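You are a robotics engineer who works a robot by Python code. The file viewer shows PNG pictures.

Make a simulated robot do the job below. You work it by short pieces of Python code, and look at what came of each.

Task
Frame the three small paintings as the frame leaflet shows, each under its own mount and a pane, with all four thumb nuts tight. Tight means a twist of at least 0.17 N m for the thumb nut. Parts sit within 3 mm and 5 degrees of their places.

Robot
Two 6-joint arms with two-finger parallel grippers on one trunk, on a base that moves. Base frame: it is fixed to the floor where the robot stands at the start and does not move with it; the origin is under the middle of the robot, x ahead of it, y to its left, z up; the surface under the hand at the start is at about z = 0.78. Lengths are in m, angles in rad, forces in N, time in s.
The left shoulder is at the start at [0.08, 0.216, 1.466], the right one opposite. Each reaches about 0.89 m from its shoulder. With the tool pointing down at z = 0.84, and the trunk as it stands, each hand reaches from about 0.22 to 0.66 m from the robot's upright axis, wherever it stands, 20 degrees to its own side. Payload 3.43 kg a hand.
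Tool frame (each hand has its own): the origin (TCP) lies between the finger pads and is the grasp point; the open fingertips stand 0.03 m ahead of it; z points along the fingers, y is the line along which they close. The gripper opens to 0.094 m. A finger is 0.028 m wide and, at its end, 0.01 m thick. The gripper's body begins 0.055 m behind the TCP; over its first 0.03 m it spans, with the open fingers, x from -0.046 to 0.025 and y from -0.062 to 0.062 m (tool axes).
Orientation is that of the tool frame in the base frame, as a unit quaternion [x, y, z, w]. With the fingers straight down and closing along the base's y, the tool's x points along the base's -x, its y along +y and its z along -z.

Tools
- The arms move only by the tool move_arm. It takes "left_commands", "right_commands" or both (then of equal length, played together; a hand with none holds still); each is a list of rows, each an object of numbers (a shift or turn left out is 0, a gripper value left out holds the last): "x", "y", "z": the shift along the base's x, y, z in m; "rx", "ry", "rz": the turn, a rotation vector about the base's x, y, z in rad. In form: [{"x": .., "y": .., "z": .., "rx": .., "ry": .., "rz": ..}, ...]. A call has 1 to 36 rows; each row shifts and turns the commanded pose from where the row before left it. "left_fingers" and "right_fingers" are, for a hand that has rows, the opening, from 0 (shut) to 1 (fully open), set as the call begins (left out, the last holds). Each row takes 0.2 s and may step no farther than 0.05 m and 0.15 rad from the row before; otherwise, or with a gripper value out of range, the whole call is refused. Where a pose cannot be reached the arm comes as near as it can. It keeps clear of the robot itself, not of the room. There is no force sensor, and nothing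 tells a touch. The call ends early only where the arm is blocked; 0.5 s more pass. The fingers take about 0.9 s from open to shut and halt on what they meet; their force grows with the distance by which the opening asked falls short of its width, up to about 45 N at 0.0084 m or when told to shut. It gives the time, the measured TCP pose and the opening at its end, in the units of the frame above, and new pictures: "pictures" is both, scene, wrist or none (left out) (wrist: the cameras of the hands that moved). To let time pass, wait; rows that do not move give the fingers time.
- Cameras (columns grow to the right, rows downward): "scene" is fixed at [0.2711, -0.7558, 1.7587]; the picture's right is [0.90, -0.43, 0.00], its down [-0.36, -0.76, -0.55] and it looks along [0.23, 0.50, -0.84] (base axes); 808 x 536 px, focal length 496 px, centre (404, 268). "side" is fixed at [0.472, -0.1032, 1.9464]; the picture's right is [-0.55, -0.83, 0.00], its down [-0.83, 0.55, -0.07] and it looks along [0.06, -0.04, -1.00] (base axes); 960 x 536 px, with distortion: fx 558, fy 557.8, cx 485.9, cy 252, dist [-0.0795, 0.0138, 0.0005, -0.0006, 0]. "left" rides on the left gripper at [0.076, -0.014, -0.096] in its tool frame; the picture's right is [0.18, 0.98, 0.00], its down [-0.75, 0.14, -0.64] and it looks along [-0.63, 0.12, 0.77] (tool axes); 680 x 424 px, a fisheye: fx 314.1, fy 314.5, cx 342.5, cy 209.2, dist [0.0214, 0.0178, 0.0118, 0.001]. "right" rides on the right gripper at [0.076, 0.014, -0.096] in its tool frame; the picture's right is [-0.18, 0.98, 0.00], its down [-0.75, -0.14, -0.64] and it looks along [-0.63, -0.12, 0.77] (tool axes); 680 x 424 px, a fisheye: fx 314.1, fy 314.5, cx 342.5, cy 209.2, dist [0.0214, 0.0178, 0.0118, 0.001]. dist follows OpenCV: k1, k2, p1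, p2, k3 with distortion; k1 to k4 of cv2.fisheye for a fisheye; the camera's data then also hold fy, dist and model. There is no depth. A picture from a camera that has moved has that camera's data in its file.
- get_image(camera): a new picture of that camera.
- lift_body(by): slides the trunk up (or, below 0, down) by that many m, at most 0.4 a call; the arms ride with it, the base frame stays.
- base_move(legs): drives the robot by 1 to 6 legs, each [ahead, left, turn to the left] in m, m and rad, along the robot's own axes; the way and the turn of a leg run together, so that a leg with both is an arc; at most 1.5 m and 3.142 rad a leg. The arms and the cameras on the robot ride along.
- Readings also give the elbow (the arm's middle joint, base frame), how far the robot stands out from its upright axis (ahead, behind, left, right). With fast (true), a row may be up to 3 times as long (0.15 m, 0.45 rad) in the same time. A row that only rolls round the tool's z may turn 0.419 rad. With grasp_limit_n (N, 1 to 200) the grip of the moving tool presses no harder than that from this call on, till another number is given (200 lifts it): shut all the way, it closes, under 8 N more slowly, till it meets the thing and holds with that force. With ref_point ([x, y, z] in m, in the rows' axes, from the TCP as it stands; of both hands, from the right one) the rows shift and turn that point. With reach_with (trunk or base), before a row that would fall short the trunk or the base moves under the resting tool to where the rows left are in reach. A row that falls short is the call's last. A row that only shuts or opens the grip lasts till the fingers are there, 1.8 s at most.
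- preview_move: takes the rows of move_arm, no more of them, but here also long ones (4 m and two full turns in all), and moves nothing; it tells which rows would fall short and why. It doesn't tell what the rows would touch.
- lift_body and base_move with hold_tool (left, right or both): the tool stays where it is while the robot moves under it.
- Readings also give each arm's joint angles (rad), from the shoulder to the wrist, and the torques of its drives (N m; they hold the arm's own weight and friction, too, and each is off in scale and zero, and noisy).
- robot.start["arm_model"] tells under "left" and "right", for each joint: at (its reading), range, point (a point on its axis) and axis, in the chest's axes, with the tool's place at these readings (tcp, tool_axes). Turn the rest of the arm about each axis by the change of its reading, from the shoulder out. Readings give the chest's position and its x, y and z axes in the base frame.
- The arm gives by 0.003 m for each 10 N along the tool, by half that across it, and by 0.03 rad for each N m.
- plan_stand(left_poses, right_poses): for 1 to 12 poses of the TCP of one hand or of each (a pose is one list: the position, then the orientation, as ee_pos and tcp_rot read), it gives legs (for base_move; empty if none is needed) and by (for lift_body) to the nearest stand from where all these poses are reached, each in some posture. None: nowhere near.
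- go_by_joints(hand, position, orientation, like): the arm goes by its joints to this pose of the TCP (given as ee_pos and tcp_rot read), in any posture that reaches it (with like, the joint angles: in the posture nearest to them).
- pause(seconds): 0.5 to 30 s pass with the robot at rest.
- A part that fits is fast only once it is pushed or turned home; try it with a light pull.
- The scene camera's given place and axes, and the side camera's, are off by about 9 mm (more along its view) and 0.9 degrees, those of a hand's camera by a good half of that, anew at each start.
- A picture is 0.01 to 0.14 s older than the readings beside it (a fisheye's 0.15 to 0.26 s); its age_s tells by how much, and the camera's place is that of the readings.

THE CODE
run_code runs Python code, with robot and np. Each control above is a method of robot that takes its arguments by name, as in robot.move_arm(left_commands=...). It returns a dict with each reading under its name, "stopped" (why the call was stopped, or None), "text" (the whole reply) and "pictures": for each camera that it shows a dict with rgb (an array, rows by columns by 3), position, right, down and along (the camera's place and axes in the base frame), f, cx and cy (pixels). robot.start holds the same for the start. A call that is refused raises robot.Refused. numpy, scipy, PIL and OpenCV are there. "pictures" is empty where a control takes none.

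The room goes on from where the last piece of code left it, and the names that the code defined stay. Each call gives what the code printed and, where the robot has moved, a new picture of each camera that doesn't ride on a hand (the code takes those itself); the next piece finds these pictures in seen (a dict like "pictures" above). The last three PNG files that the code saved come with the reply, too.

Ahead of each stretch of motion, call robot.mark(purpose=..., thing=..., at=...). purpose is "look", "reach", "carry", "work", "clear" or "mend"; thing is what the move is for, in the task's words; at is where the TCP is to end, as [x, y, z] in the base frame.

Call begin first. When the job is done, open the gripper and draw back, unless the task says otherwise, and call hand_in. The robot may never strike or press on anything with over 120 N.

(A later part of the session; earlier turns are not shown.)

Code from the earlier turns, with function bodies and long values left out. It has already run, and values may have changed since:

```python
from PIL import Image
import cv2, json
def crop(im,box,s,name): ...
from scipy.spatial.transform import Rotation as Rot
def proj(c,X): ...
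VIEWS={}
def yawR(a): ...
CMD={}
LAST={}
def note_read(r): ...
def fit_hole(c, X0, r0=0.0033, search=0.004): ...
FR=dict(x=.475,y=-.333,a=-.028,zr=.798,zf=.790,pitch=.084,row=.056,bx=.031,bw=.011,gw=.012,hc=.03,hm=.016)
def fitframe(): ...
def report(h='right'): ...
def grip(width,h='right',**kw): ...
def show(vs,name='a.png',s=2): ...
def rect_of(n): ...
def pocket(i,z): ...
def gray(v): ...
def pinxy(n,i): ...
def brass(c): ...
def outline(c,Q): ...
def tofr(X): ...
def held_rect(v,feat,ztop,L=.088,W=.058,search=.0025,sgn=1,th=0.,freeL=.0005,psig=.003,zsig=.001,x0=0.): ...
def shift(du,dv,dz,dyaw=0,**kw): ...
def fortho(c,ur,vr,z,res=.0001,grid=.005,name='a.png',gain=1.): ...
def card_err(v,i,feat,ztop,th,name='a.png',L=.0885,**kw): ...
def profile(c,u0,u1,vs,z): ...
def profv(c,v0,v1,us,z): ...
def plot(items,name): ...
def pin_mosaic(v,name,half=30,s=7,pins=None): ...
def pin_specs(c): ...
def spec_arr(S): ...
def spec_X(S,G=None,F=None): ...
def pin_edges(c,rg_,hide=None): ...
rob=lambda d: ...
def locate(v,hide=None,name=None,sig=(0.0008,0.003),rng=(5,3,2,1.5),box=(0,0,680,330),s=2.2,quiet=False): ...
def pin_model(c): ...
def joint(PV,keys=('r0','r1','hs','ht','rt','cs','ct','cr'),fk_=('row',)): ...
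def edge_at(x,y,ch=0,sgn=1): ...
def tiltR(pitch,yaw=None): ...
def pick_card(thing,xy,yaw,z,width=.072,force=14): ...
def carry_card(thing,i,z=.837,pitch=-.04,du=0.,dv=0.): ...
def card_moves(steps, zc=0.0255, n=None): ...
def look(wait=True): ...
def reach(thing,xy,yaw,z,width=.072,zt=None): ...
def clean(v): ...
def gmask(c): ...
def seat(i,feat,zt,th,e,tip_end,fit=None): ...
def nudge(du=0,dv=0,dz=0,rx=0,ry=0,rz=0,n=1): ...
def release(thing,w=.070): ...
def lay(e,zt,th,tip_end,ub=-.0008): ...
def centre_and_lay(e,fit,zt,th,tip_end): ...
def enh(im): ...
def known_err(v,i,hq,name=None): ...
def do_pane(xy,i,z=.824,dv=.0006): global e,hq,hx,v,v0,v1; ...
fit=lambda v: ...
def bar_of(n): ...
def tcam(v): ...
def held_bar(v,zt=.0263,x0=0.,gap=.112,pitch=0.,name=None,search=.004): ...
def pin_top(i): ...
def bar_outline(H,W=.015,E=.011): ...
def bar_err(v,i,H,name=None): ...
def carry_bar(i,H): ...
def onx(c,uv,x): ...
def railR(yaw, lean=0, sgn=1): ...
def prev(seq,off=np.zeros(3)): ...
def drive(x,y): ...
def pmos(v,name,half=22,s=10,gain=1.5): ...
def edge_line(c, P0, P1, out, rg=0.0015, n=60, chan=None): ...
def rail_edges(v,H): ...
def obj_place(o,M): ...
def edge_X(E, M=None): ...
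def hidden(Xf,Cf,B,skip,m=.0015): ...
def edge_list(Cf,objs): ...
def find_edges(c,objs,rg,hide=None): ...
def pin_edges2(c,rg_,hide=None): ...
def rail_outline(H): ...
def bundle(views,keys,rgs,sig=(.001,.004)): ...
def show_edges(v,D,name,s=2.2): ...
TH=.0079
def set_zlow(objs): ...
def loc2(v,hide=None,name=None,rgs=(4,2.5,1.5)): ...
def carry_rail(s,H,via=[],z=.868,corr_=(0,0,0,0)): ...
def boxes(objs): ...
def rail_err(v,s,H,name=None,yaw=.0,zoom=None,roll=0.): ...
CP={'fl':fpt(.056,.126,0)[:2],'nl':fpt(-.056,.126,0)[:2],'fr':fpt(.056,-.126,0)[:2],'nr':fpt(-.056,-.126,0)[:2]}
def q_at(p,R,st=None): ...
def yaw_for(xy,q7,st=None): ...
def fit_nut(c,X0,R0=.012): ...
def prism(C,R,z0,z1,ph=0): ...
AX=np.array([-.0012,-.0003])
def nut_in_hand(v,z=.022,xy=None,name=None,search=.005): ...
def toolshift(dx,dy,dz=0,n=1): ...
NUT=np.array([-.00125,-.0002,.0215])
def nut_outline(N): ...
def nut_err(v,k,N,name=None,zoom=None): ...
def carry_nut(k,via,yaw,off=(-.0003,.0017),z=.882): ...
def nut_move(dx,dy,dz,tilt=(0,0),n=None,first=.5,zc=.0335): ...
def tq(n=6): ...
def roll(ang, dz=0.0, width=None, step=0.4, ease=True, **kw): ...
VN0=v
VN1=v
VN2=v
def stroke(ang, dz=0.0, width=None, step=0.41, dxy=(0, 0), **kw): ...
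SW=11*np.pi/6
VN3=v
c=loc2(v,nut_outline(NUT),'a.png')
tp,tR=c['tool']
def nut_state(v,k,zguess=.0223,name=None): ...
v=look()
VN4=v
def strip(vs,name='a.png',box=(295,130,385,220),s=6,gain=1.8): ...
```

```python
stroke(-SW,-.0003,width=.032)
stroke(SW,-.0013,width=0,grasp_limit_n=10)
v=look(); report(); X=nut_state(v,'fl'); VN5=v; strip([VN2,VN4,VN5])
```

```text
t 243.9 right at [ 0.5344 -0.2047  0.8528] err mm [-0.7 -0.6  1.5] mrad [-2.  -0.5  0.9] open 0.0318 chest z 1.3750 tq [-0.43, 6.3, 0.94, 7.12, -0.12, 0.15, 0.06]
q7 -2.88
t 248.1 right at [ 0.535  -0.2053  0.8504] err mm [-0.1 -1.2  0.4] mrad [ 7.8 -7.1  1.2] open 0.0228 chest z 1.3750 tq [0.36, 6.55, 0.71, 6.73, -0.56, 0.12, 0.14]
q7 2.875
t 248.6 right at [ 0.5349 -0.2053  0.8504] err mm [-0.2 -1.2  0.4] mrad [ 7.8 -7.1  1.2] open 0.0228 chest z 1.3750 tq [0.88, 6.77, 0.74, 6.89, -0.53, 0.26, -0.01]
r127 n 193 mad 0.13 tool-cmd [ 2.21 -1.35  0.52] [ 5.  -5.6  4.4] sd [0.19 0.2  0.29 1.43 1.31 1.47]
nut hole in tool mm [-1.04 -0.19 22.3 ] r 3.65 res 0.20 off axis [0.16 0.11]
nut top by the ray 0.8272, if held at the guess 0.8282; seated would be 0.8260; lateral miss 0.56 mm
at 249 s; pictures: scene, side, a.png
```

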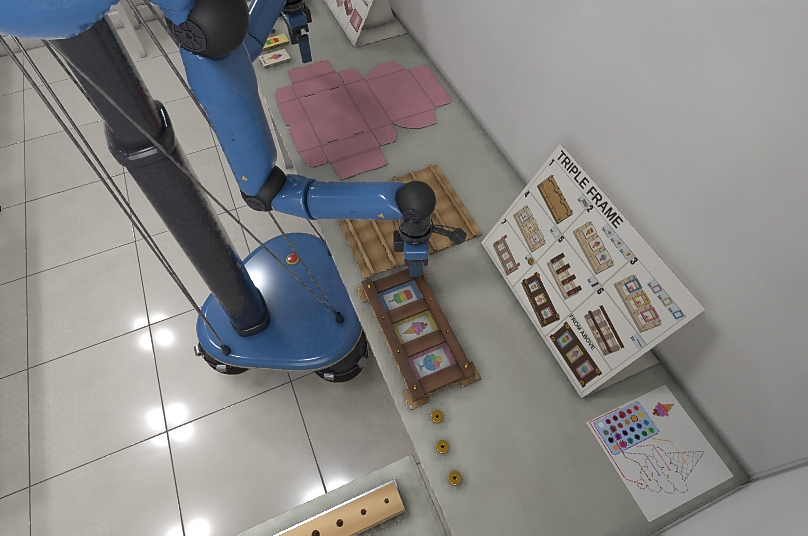

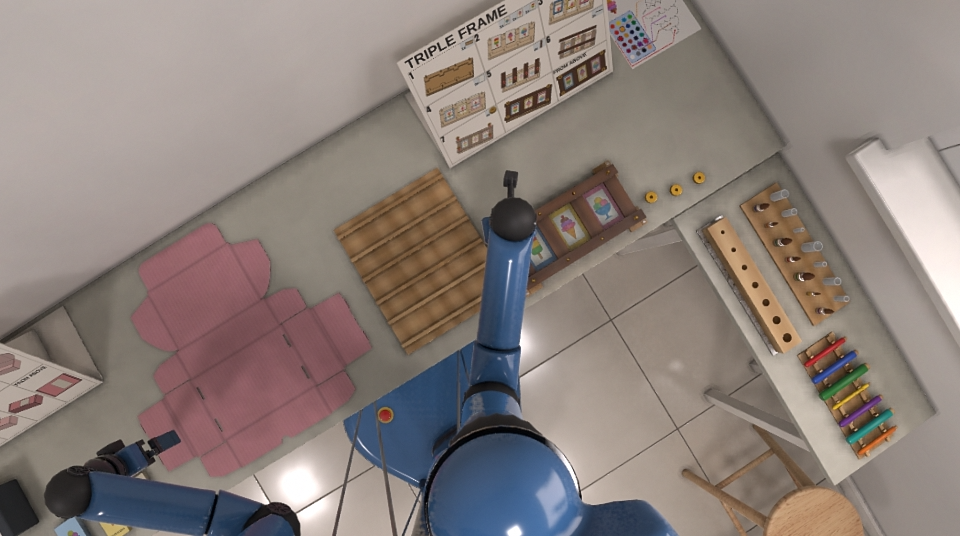

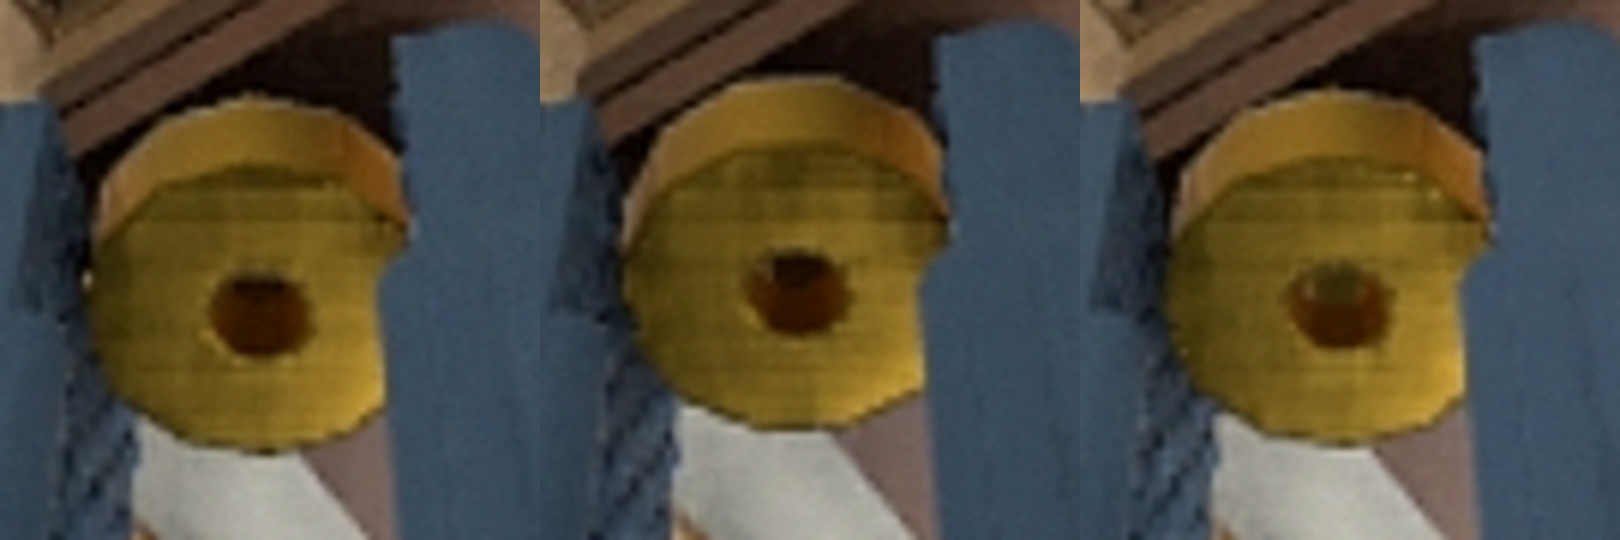

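```python
def twist(n=1):
    T_=[LAST['right_joint torques'][6]]
    for i in range(n): note_read(robot.pause(seconds=.5)); T_.append(LAST['right_joint torques'][6])
    return T_
stroke(-SW,.0002,width=.032)
stroke(2.9,-.0006,width=0,grasp_limit_n=10)
T_=twist(); v=look(False); X=nut_state(v,'fl'); VN6=v; print(T_); strip([VN5,VN6])
```

```text
t 252.6 right at [ 0.5346 -0.2053  0.8508] err mm [-0.5 -1.2  0.6] mrad [ 3.4 -3.3  0.9] open 0.0317 chest z 1.3750 tq [-0.4, 6.54, 0.77, 6.78, -0.09, 0.03, 0.07]
q7 -2.883
t 255.9 right at [ 0.535  -0.2045  0.8495] err mm [-0.1 -0.4 -0.1] mrad [ 2.8  8.1 -0.5] open 0.0243 chest z 1.3751 tq [-0.42, 6.36, 0.84, 7.07, -0.04, 0.01, 0.06]
q7 0.021
r128 n 329 mad 0.18 tool-cmd [1.3  0.58 0.75] [2.1 2.6 1. ] sd [0.34 0.13 0.33 1.43 2.15 1.06]
nut hole in tool mm [-0.93 -0.46 22.3 ] r 3.22 res 0.19 off axis [ 0.27 -0.16]
nut top by the ray 0.8286, if held at the guess 0.8280; seated would be 0.8260; lateral miss 1.09 mm
[0.06, 0.03]
at 256 s; pictures: scene, side, a.png
```

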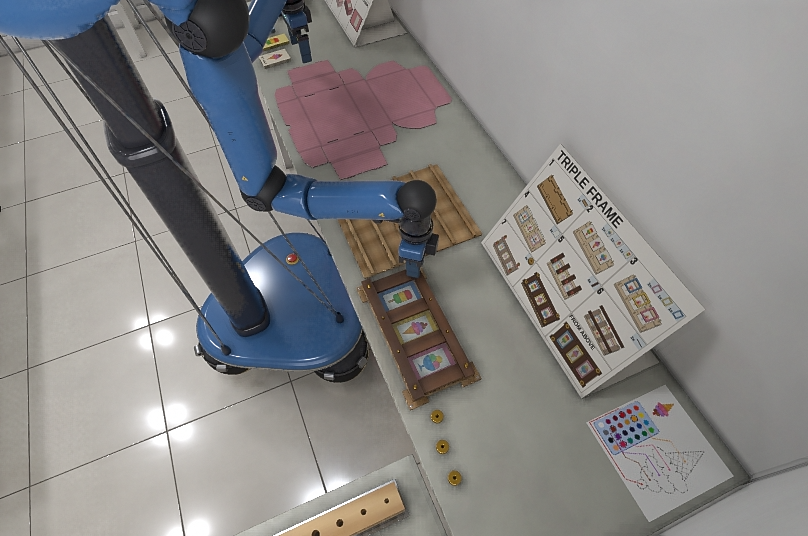

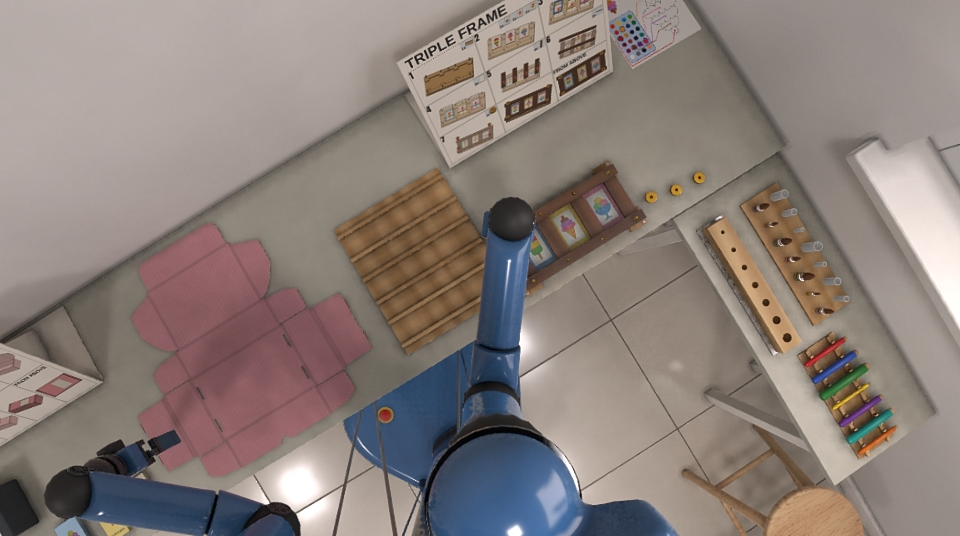

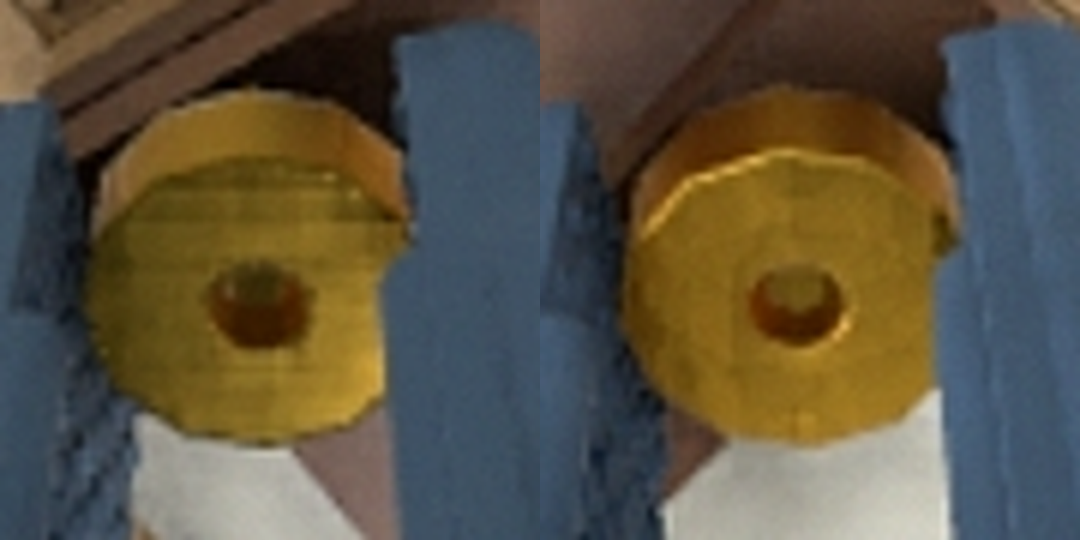

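```python
print(LAST['right_opening'],LAST['right_joint torques'])
def nut_phase(v,z=.0228,name=None):
    # the twelve-sided top seen square-on, and the angle of its corners in the tool frame
    c=tcam(v); C,r,res=fit_hole(c,[AX[0],AX[1],z],r0=.0033,search=.004)
    g=np.arange(-.017,.017,.00005); G=np.stack(np.meshgrid(-g,g,indexing='ij'),-1); uv=proj(c,C+np.dstack([G,np.zeros(G.shape[:2])])).astype(np.float32)
    im=np.clip(cv2.remap(c['rgb'],uv[...,0],uv[...,1],cv2.INTER_CUBIC)*1.7,0,255).astype(np.uint8)
    return im
Image.fromarray(np.hstack([nut_phase(w) for w in(VN4,VN5,VN6)])).save('a.png')
show([VN6],'b.png')
```

```text
0.0243 [-0.19, 5.86, 0.76, 6.95, -0.12, 0.1, 0.03]
at 256 s; pictures: b.png
```

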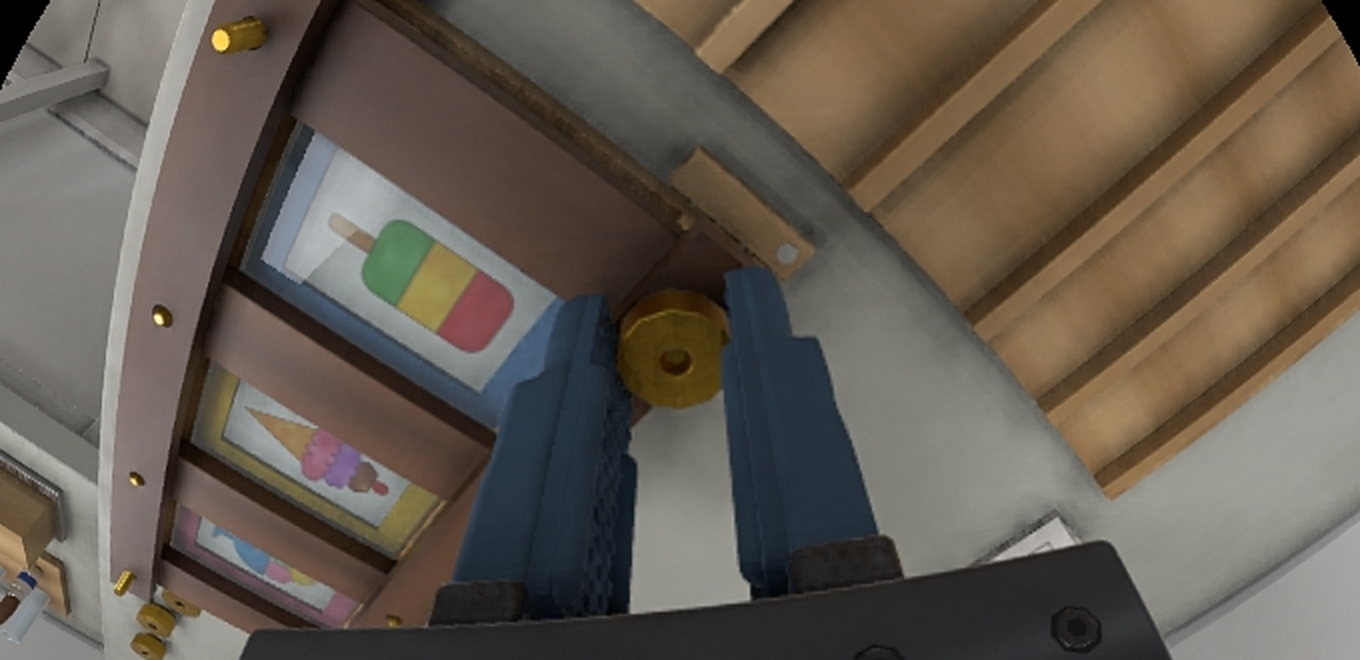

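```python
Image.fromarray(np.hstack([nut_phase(w) for w in(VN4,VN5,VN6)])).resize((1620,540),Image.LANCZOS).save('a.png')
```

```text
at 256 s; pictures: a.png
```

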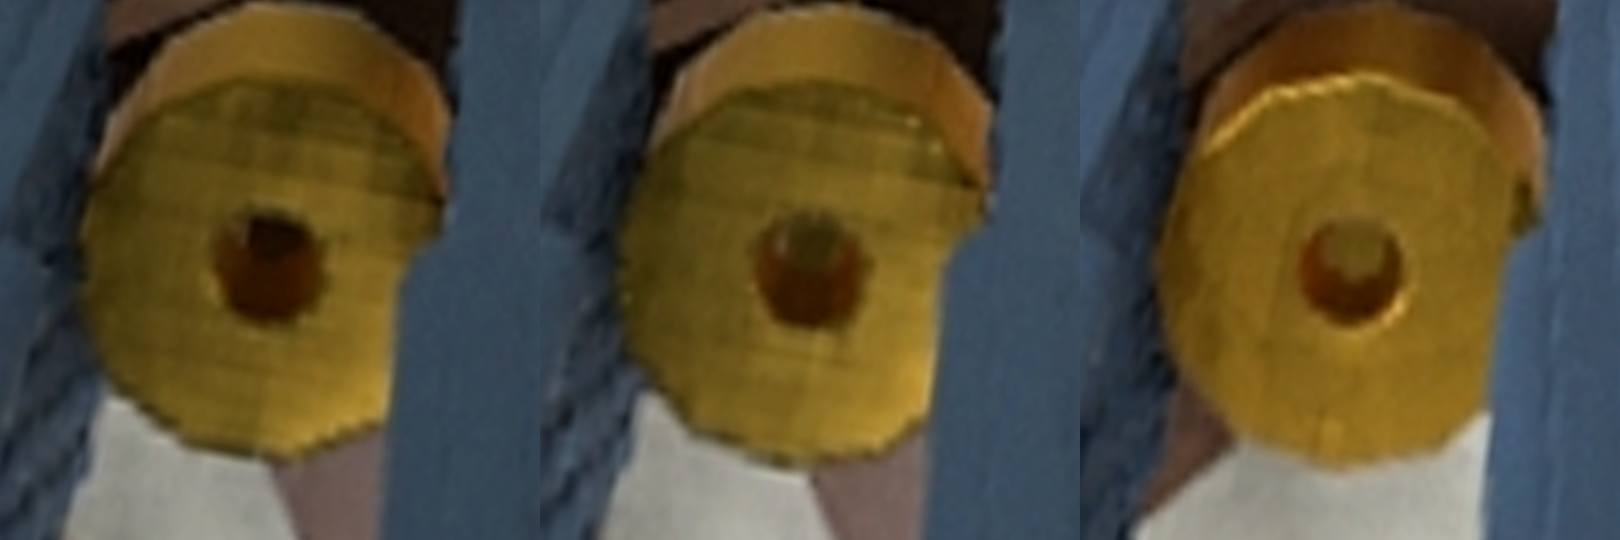

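```python
stroke(1.2,-.0003,width=0,grasp_limit_n=12)
T_=twist(); v=look(False); VN7=v; print(T_,LAST['right_opening']); Image.fromarray(np.hstack([nut_phase(w) for w in(VN5,VN6,VN7)])).resize((1620,540),Image.LANCZOS).save('a.png')
```

```text
t 257.8 right at [ 0.5348 -0.2047  0.8492] err mm [-0.3 -0.6 -0.1] mrad [7.8 2.  0. ] open 0.0235 chest z 1.3751 tq [-0.16, 6.03, 0.7, 7.01, 0.01, 0.18, 0.09]
q7 1.215
[0.09, -0.01] 0.0235
at 258 s; pictures: scene, side, a.png
```

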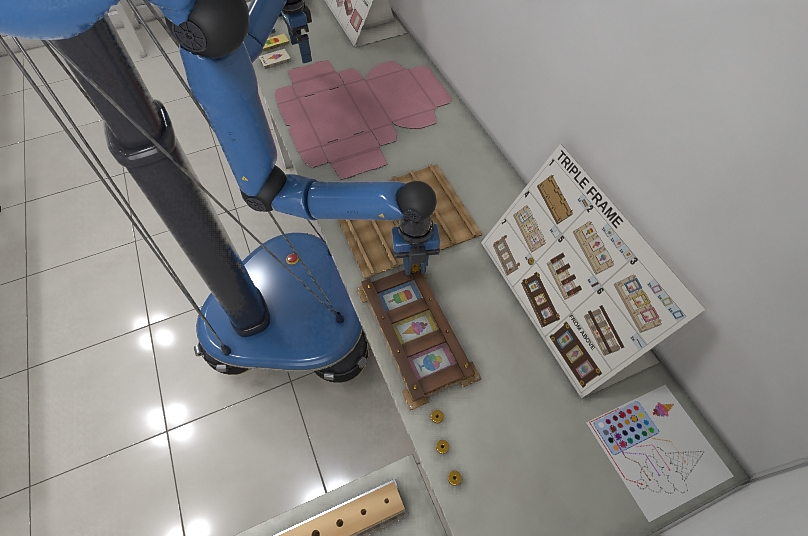

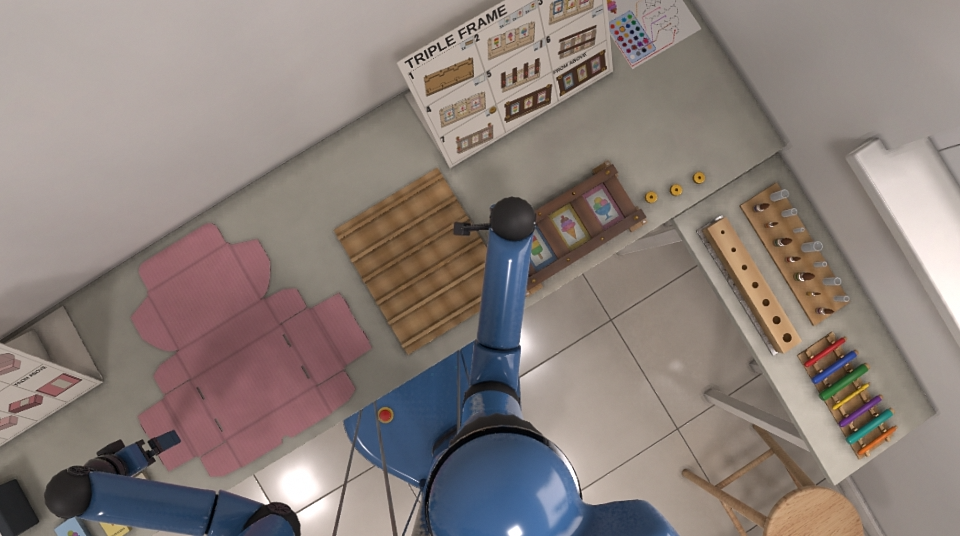

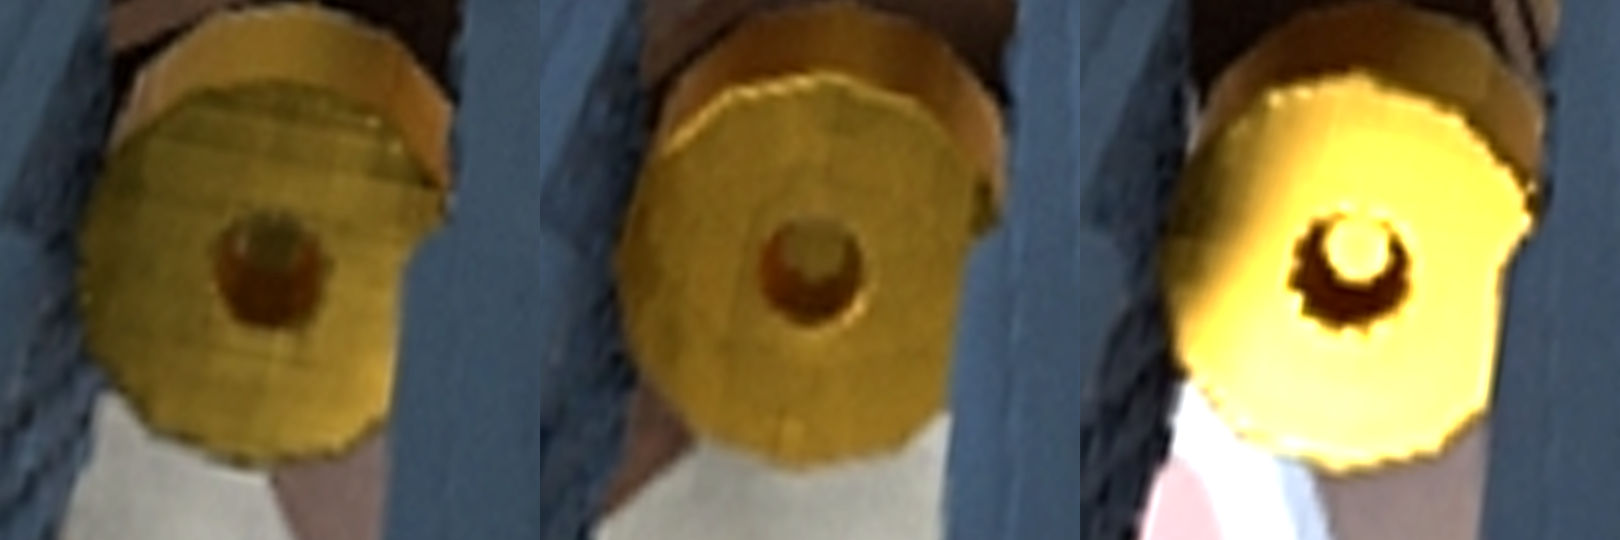

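```python
stroke(2.88-LAST['right_joint angles'][6],-.0004)
T_=twist(); v=look(False); VN8=v; print(T_,LAST['right_opening']); X=nut_state(v,'fl'); Image.fromarray(np.hstack([nut_phase(w) for w in(VN5,VN6,VN8)])).resize((1620,540),Image.LANCZOS).save('a.png')
```

```text
t 259.8 right at [ 0.535  -0.2043  0.8488] err mm [-0.1 -0.2 -0.1] mrad [ 4.3 -4.3 -1.6] open 0.0235 chest z 1.3751 tq [0.11, 5.78, 0.61, 6.97, -0.01, 0.19, 0.09]
q7 2.885
[0.09, -0.02] 0.0235
r130 n 200 mad 0.11 tool-cmd [ 1.89 -1.2   0.19] [ 1.8 -4.6  1.3] sd [0.19 0.19 0.27 1.38 1.25 1.45]
nut hole in tool mm [-0.97 -0.21 22.3 ] r 3.64 res 0.14 off axis [0.23 0.09]
nut top by the ray 0.8261, if held at the guess 0.8268; seated would be 0.8260; lateral miss 0.48 mm
at 260 s; pictures: scene, side, a.png
```

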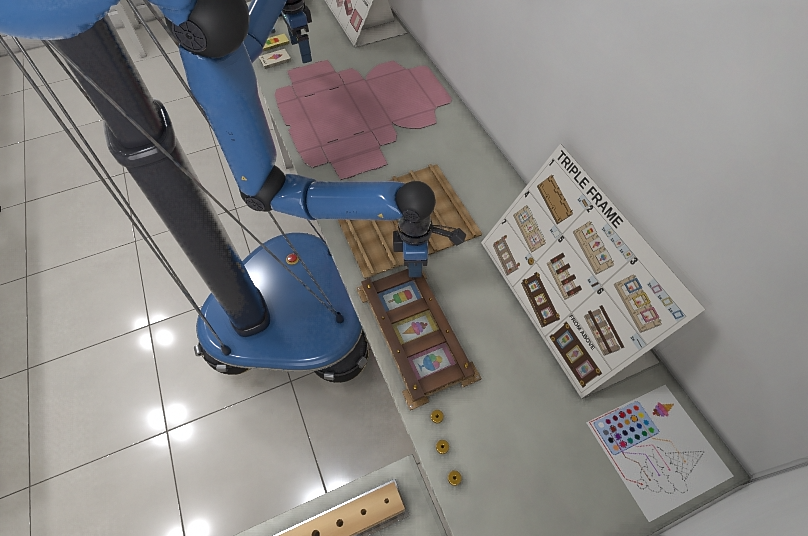

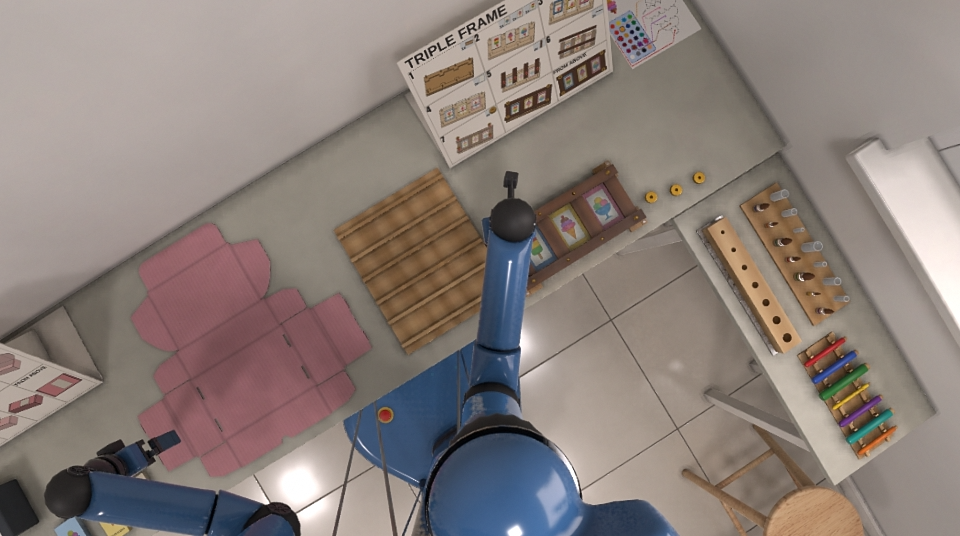

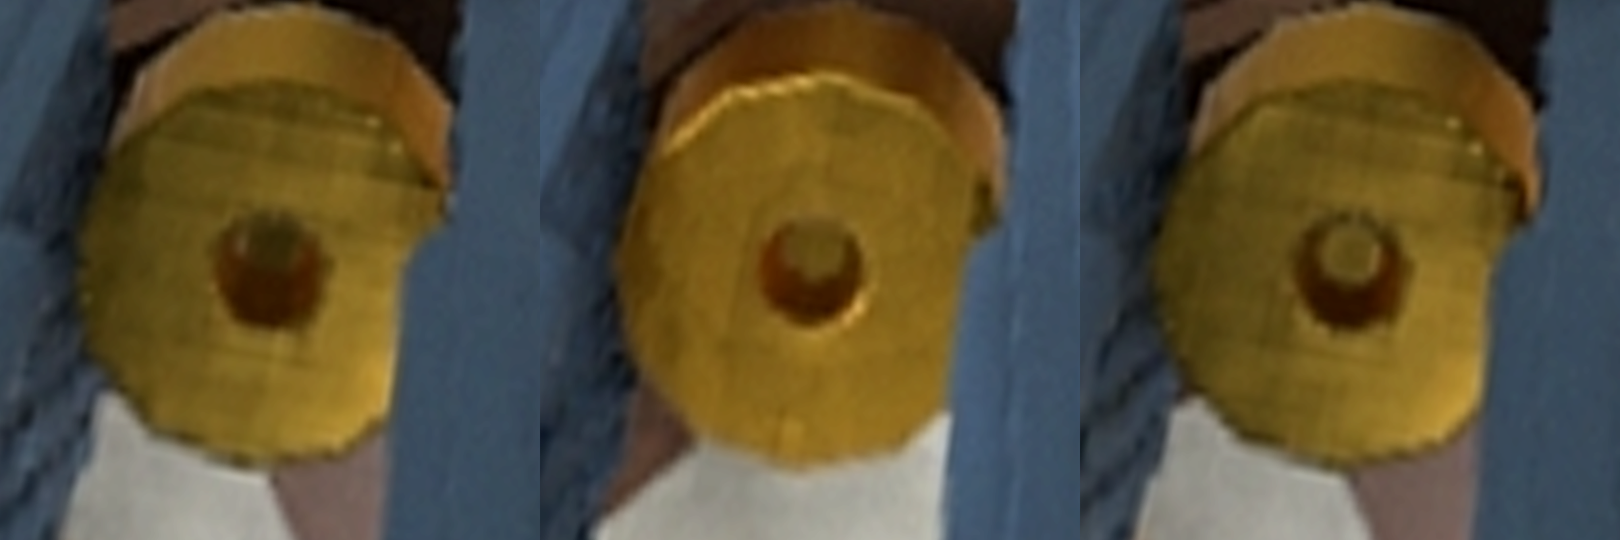

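```python
def phases(vs): Image.fromarray(np.hstack([nut_phase(w) for w in vs])).resize((540*len(vs),540),Image.LANCZOS).save('a.png')
stroke(-SW,.0001,width=.032); vo=look(False)
stroke(1.45,-.0003,width=0,grasp_limit_n=12)
T_=twist(); v=look(False); VN9=v; print(T_,LAST['right_opening']); phases([VN8,vo,VN9])
```

```text
t 264.3 right at [ 0.5347 -0.205   0.8486] err mm [-0.4 -0.9 -0.4] mrad [-2.9 -6.8  1.1] open 0.0317 chest z 1.3750 tq [-0.54, 6.53, 0.82, 6.68, -0.14, 0.0, 0.08]
q7 -2.878
t 266.5 right at [ 0.5345 -0.2046  0.8489] err mm [-0.6 -0.5  0.2] mrad [-2.7 -3.1  2.8] open 0.0247 chest z 1.3750 tq [-0.38, 7.32, 0.78, 6.88, 0.13, 0.48, 0.07]
q7 -1.426
[0.07, 0.02] 0.0247
at 267 s; pictures: scene, side, a.png
```

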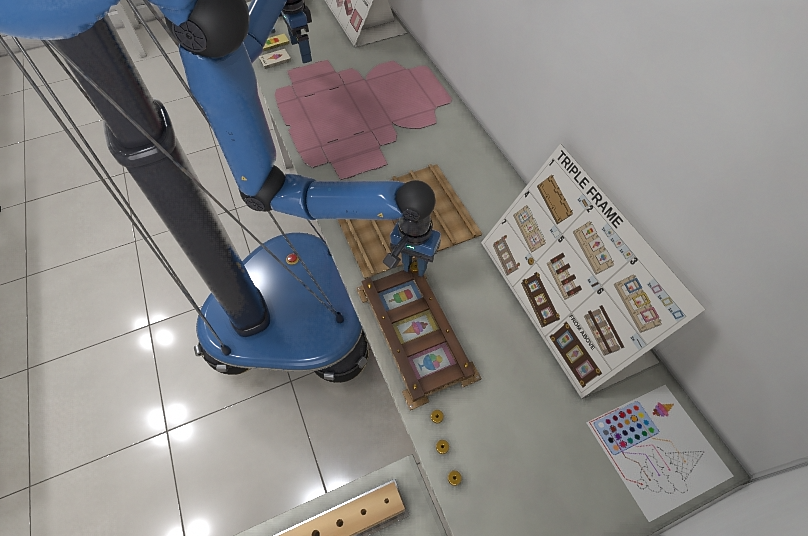

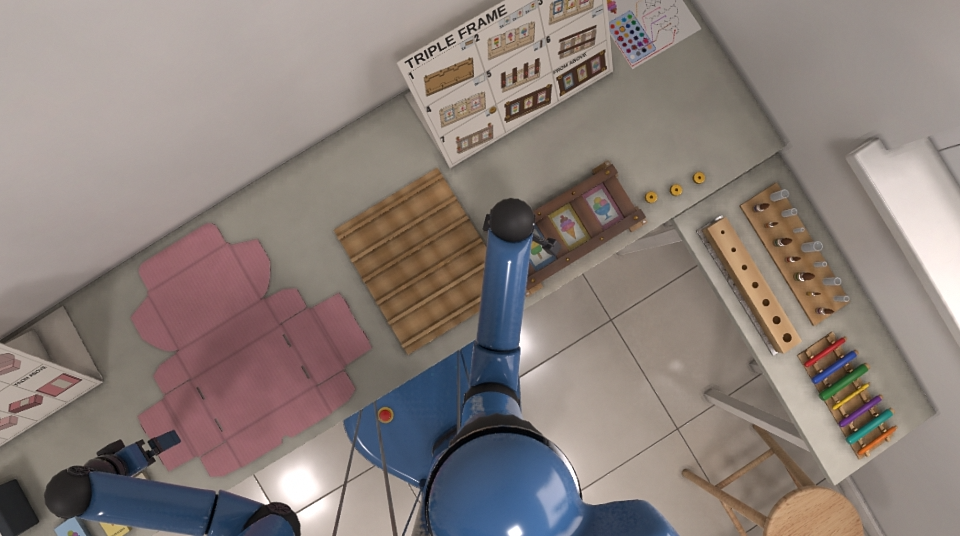

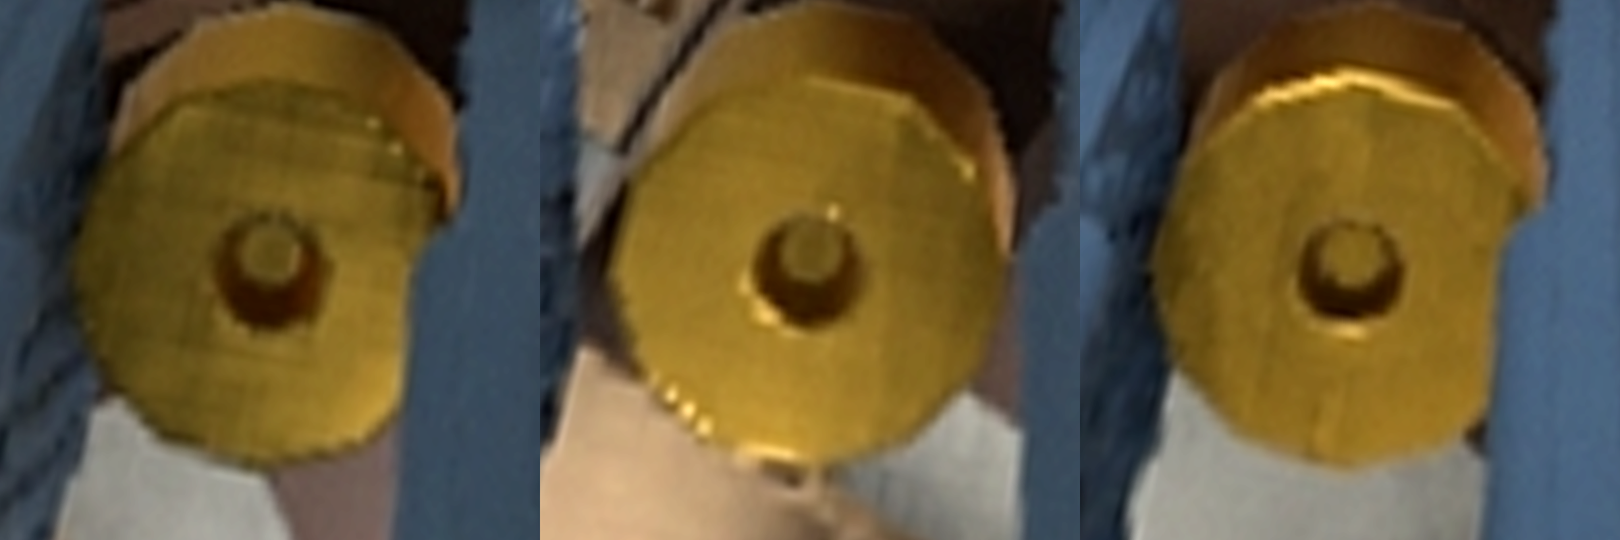

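```python
r=grip(0,grasp_limit_n=16); va=look(False)
stroke(1.31,-.0002)
T_=twist(); v=look(False); VN10=v; print(T_,LAST['right_opening']); phases([VN9,va,VN10])
```

```text
t 267.7 right at [ 0.5345 -0.2045  0.8489] err mm [-0.6 -0.4  0.2] mrad [-2.7 -3.1  2.8] open 0.0240 chest z 1.3750 tq [-0.24, 5.96, 0.76, 6.87, -0.03, 0.12, 0.06]
t 269.1 right at [ 0.535  -0.204   0.8491] err mm [-0.1  0.1  0.6] mrad [-3.6  3.8  1.7] open 0.0240 chest z 1.3750 tq [1.12, 6.79, 0.73, 6.6, -0.63, 0.12, 0.2]
q7 -0.112
[0.2, 0.09] 0.024
at 270 s; pictures: scene, side, a.png
```

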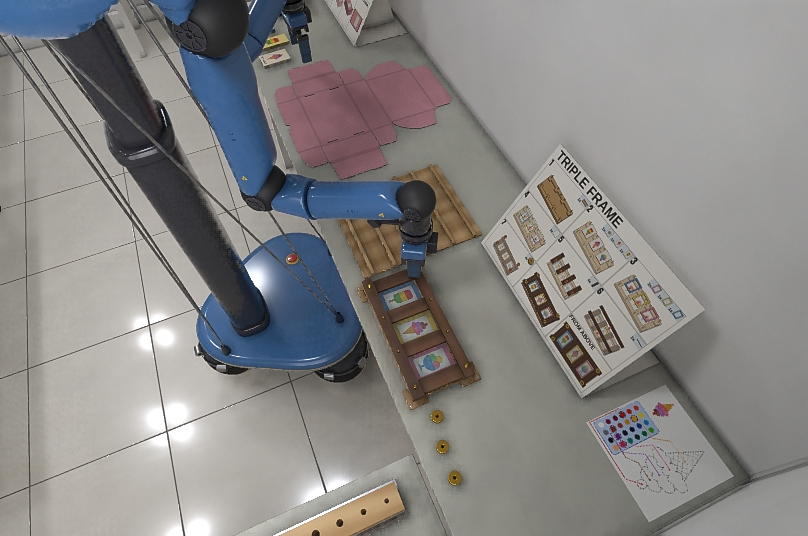

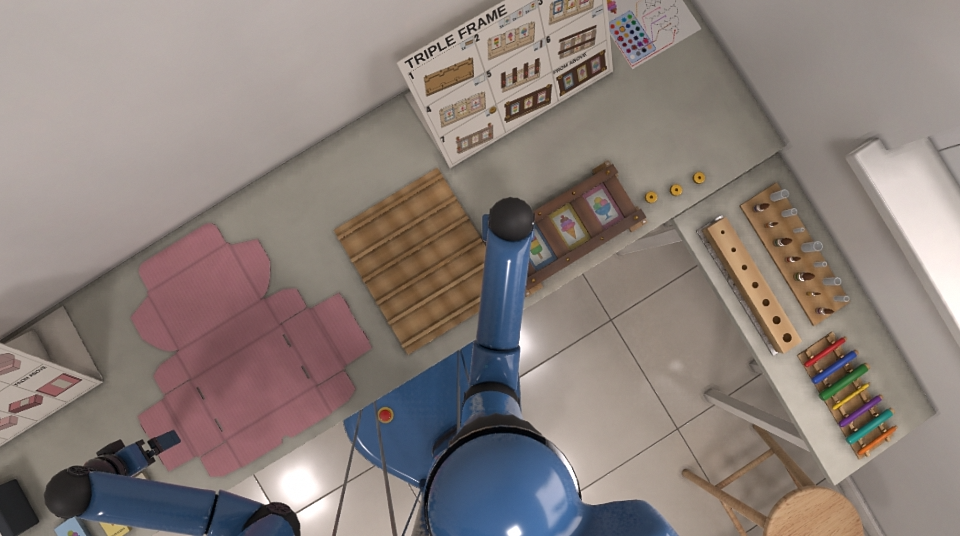

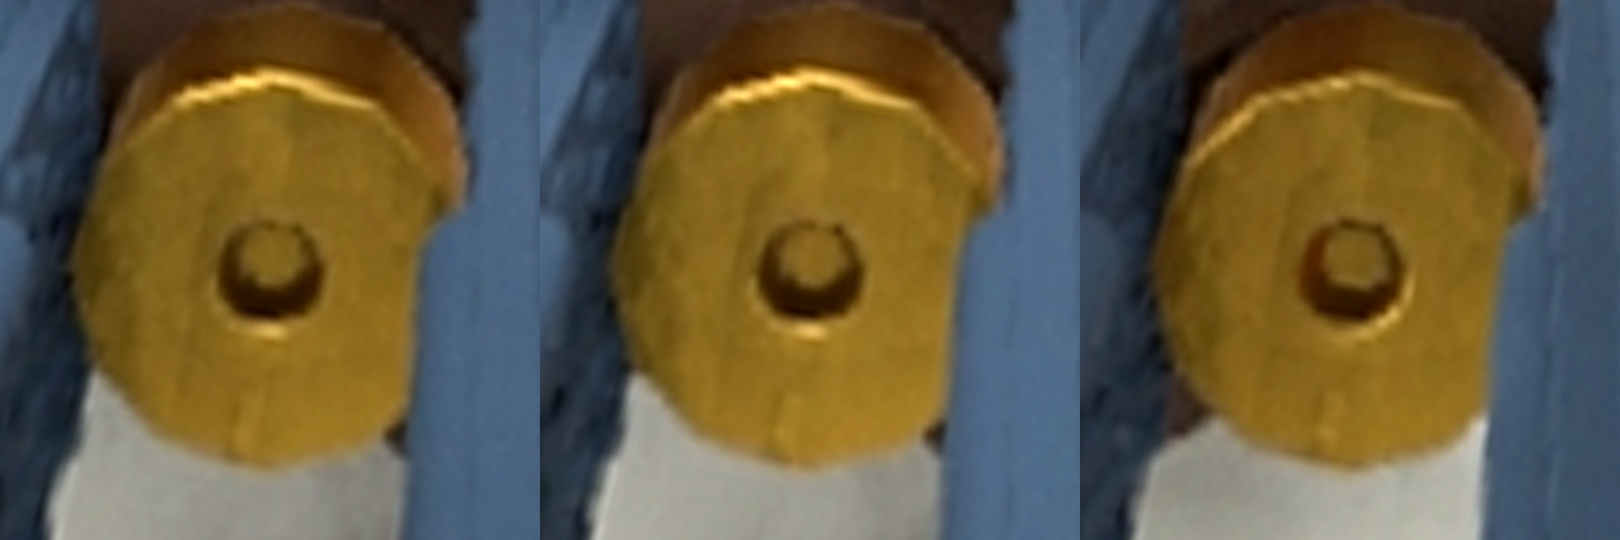

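```python
stroke(.43,0,step=.25)
T_=twist(2); v=look(False); VN11=v; print(T_,LAST['right_opening']); phases([VN10,VN11]); report()
```

```text
t 270.7 right at [ 0.5353 -0.2042  0.8489] err mm [ 0.2 -0.1  0.4] mrad [ 1.   4.7 -4.1] open 0.0227 chest z 1.3750 tq [-0.85, 6.07, 0.93, 7.03, 0.02, 0.03, -0.08]
q7 0.321
[-0.08, -0.04, 0.06] 0.0227
t 271.7 right at [ 0.5353 -0.2042  0.8489] err mm [ 0.2 -0.1  0.4] mrad [ 2.   6.5 -2.4] open 0.0227 chest z 1.3750 tq [0.67, 6.64, 0.83, 6.94, -0.61, 0.27, 0.06]
at 272 s; pictures: scene, side, a.png
```

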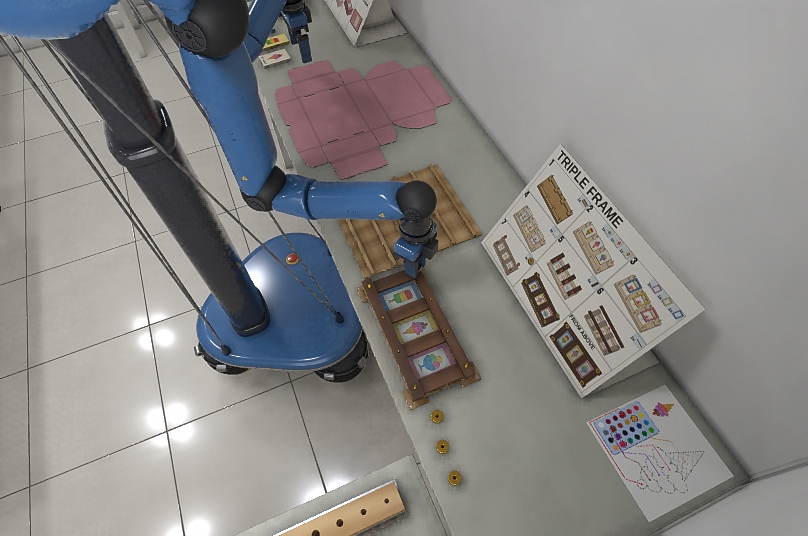

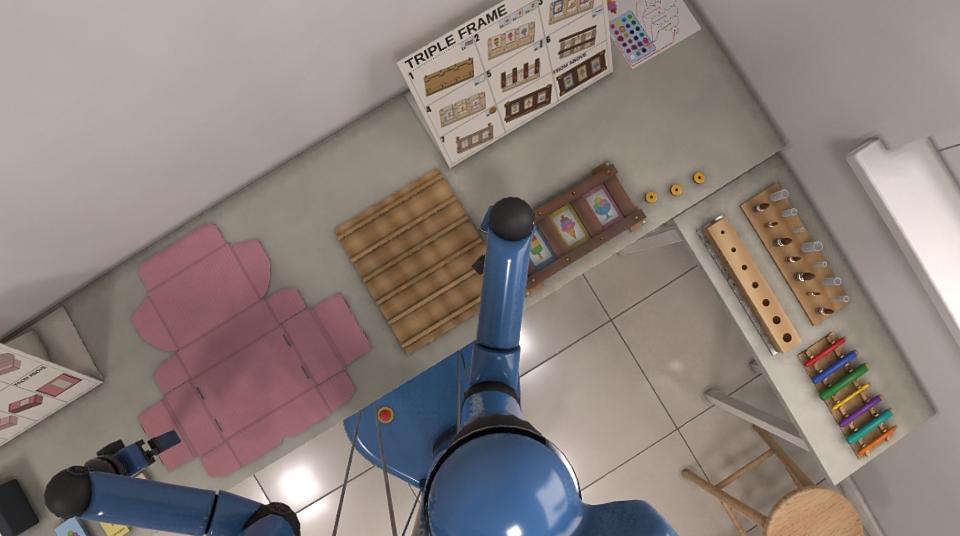

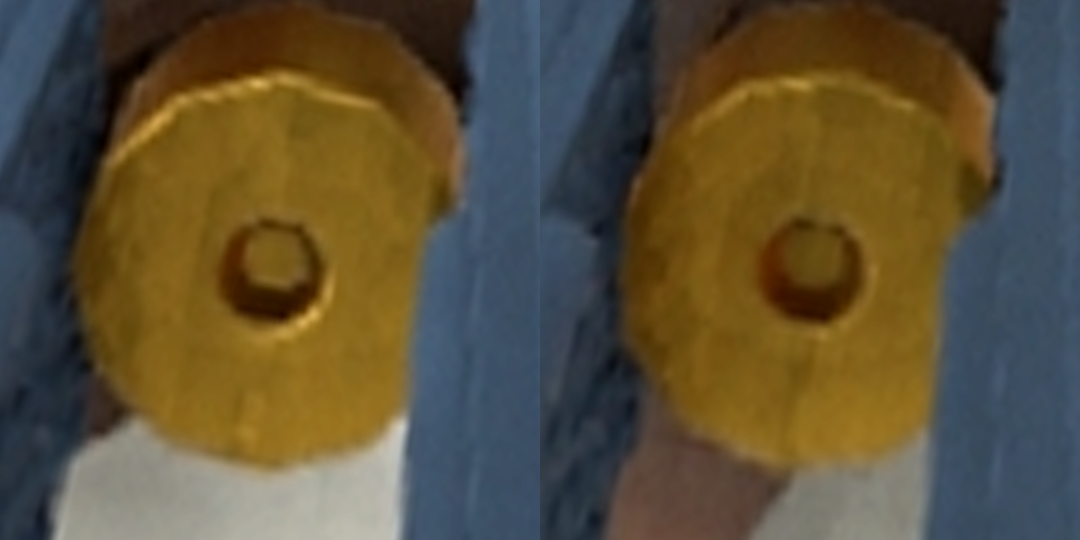

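```python
stroke(.06,0)
T_=twist(2); v=look(False); VN12=v; print(T_,LAST['right_opening']); phases([VN11,VN12]); report()
```

```text
t 272.2 right at [ 0.5351 -0.2041  0.8488] err mm [0.  0.  0.3] mrad [ 4.8  2.6 12. ] open 0.0229 chest z 1.3750 tq [0.98, 5.05, 0.91, 6.71, -0.37, -0.21, 0.18]
q7 0.367
[0.18, 0.13, 0.19] 0.0225
t 273.2 right at [ 0.5349 -0.204   0.8488] err mm [-0.2  0.1  0.3] mrad [3.1 3.6 7.5] open 0.0225 chest z 1.3750 tq [-0.23, 4.75, 0.97, 6.54, -0.36, -0.23, 0.19]
at 273 s; pictures: scene, side, a.png
```

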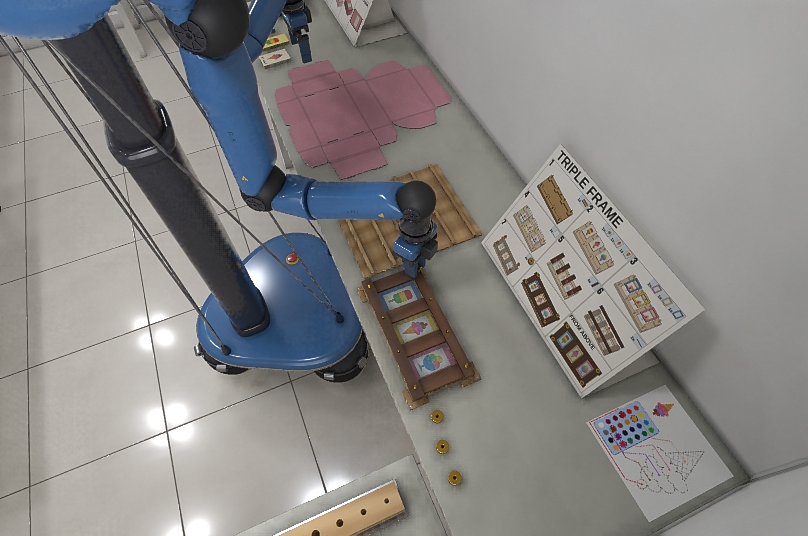

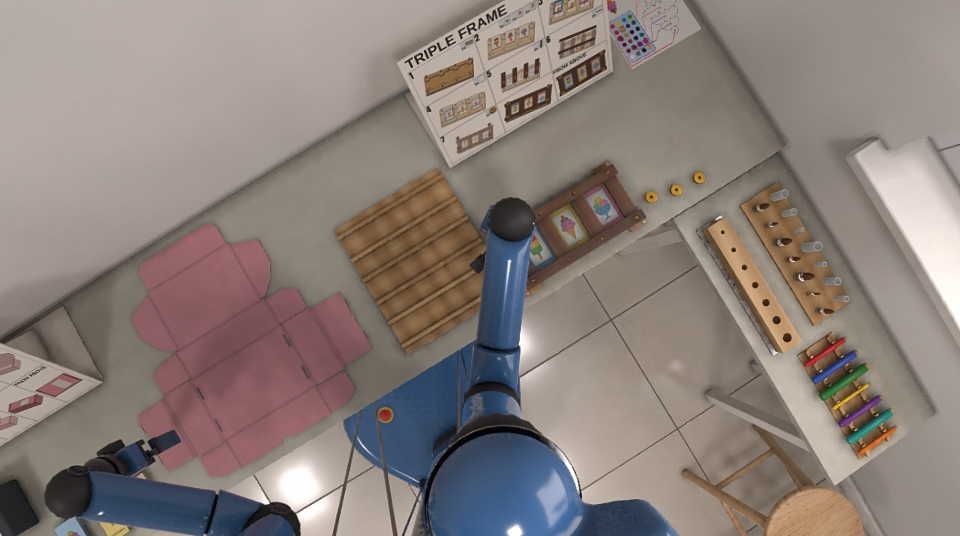

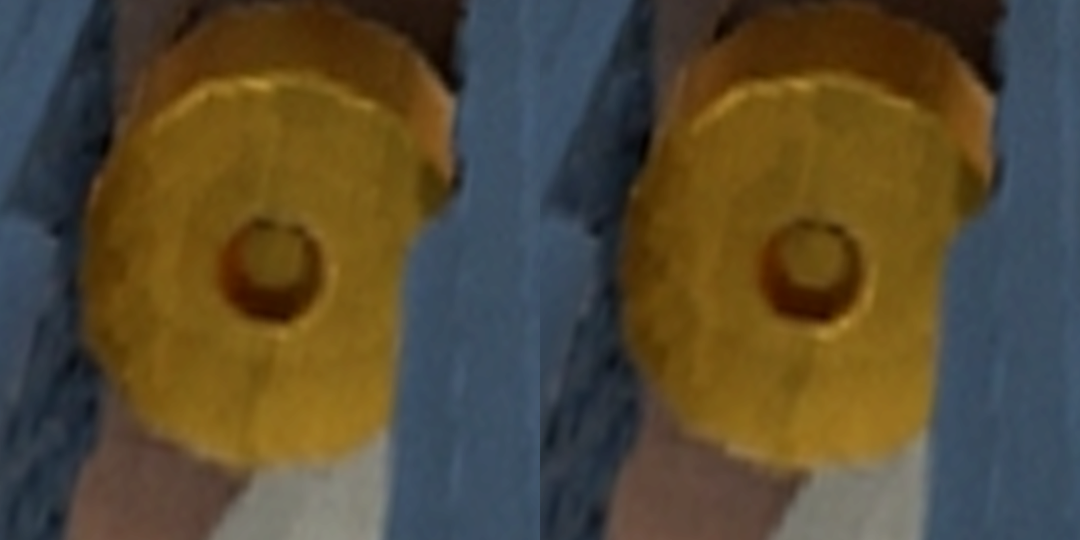

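```python
stroke(.07,0)
T_=twist(2); v=look(False); VN13=v; print(T_,LAST['right_opening']); phases([VN12,VN13]); report()
```

```text
t 273.7 right at [ 0.5349 -0.2038  0.8488] err mm [-0.2  0.3  0.3] mrad [0.  5.6 7.6] open 0.0226 chest z 1.3750 tq [0.07, 6.05, 0.68, 6.76, 0.13, -0.25, 0.23]
q7 0.442
[0.23, 0.15, 0.13] 0.0226
t 274.7 right at [ 0.5349 -0.2038  0.8488] err mm [-0.2  0.3  0.3] mrad [1.7 4.5 4.8] open 0.0226 chest z 1.3750 tq [0.13, 5.74, 0.86, 6.88, -0.11, 0.25, 0.13]
at 275 s; pictures: scene, side, a.png
```

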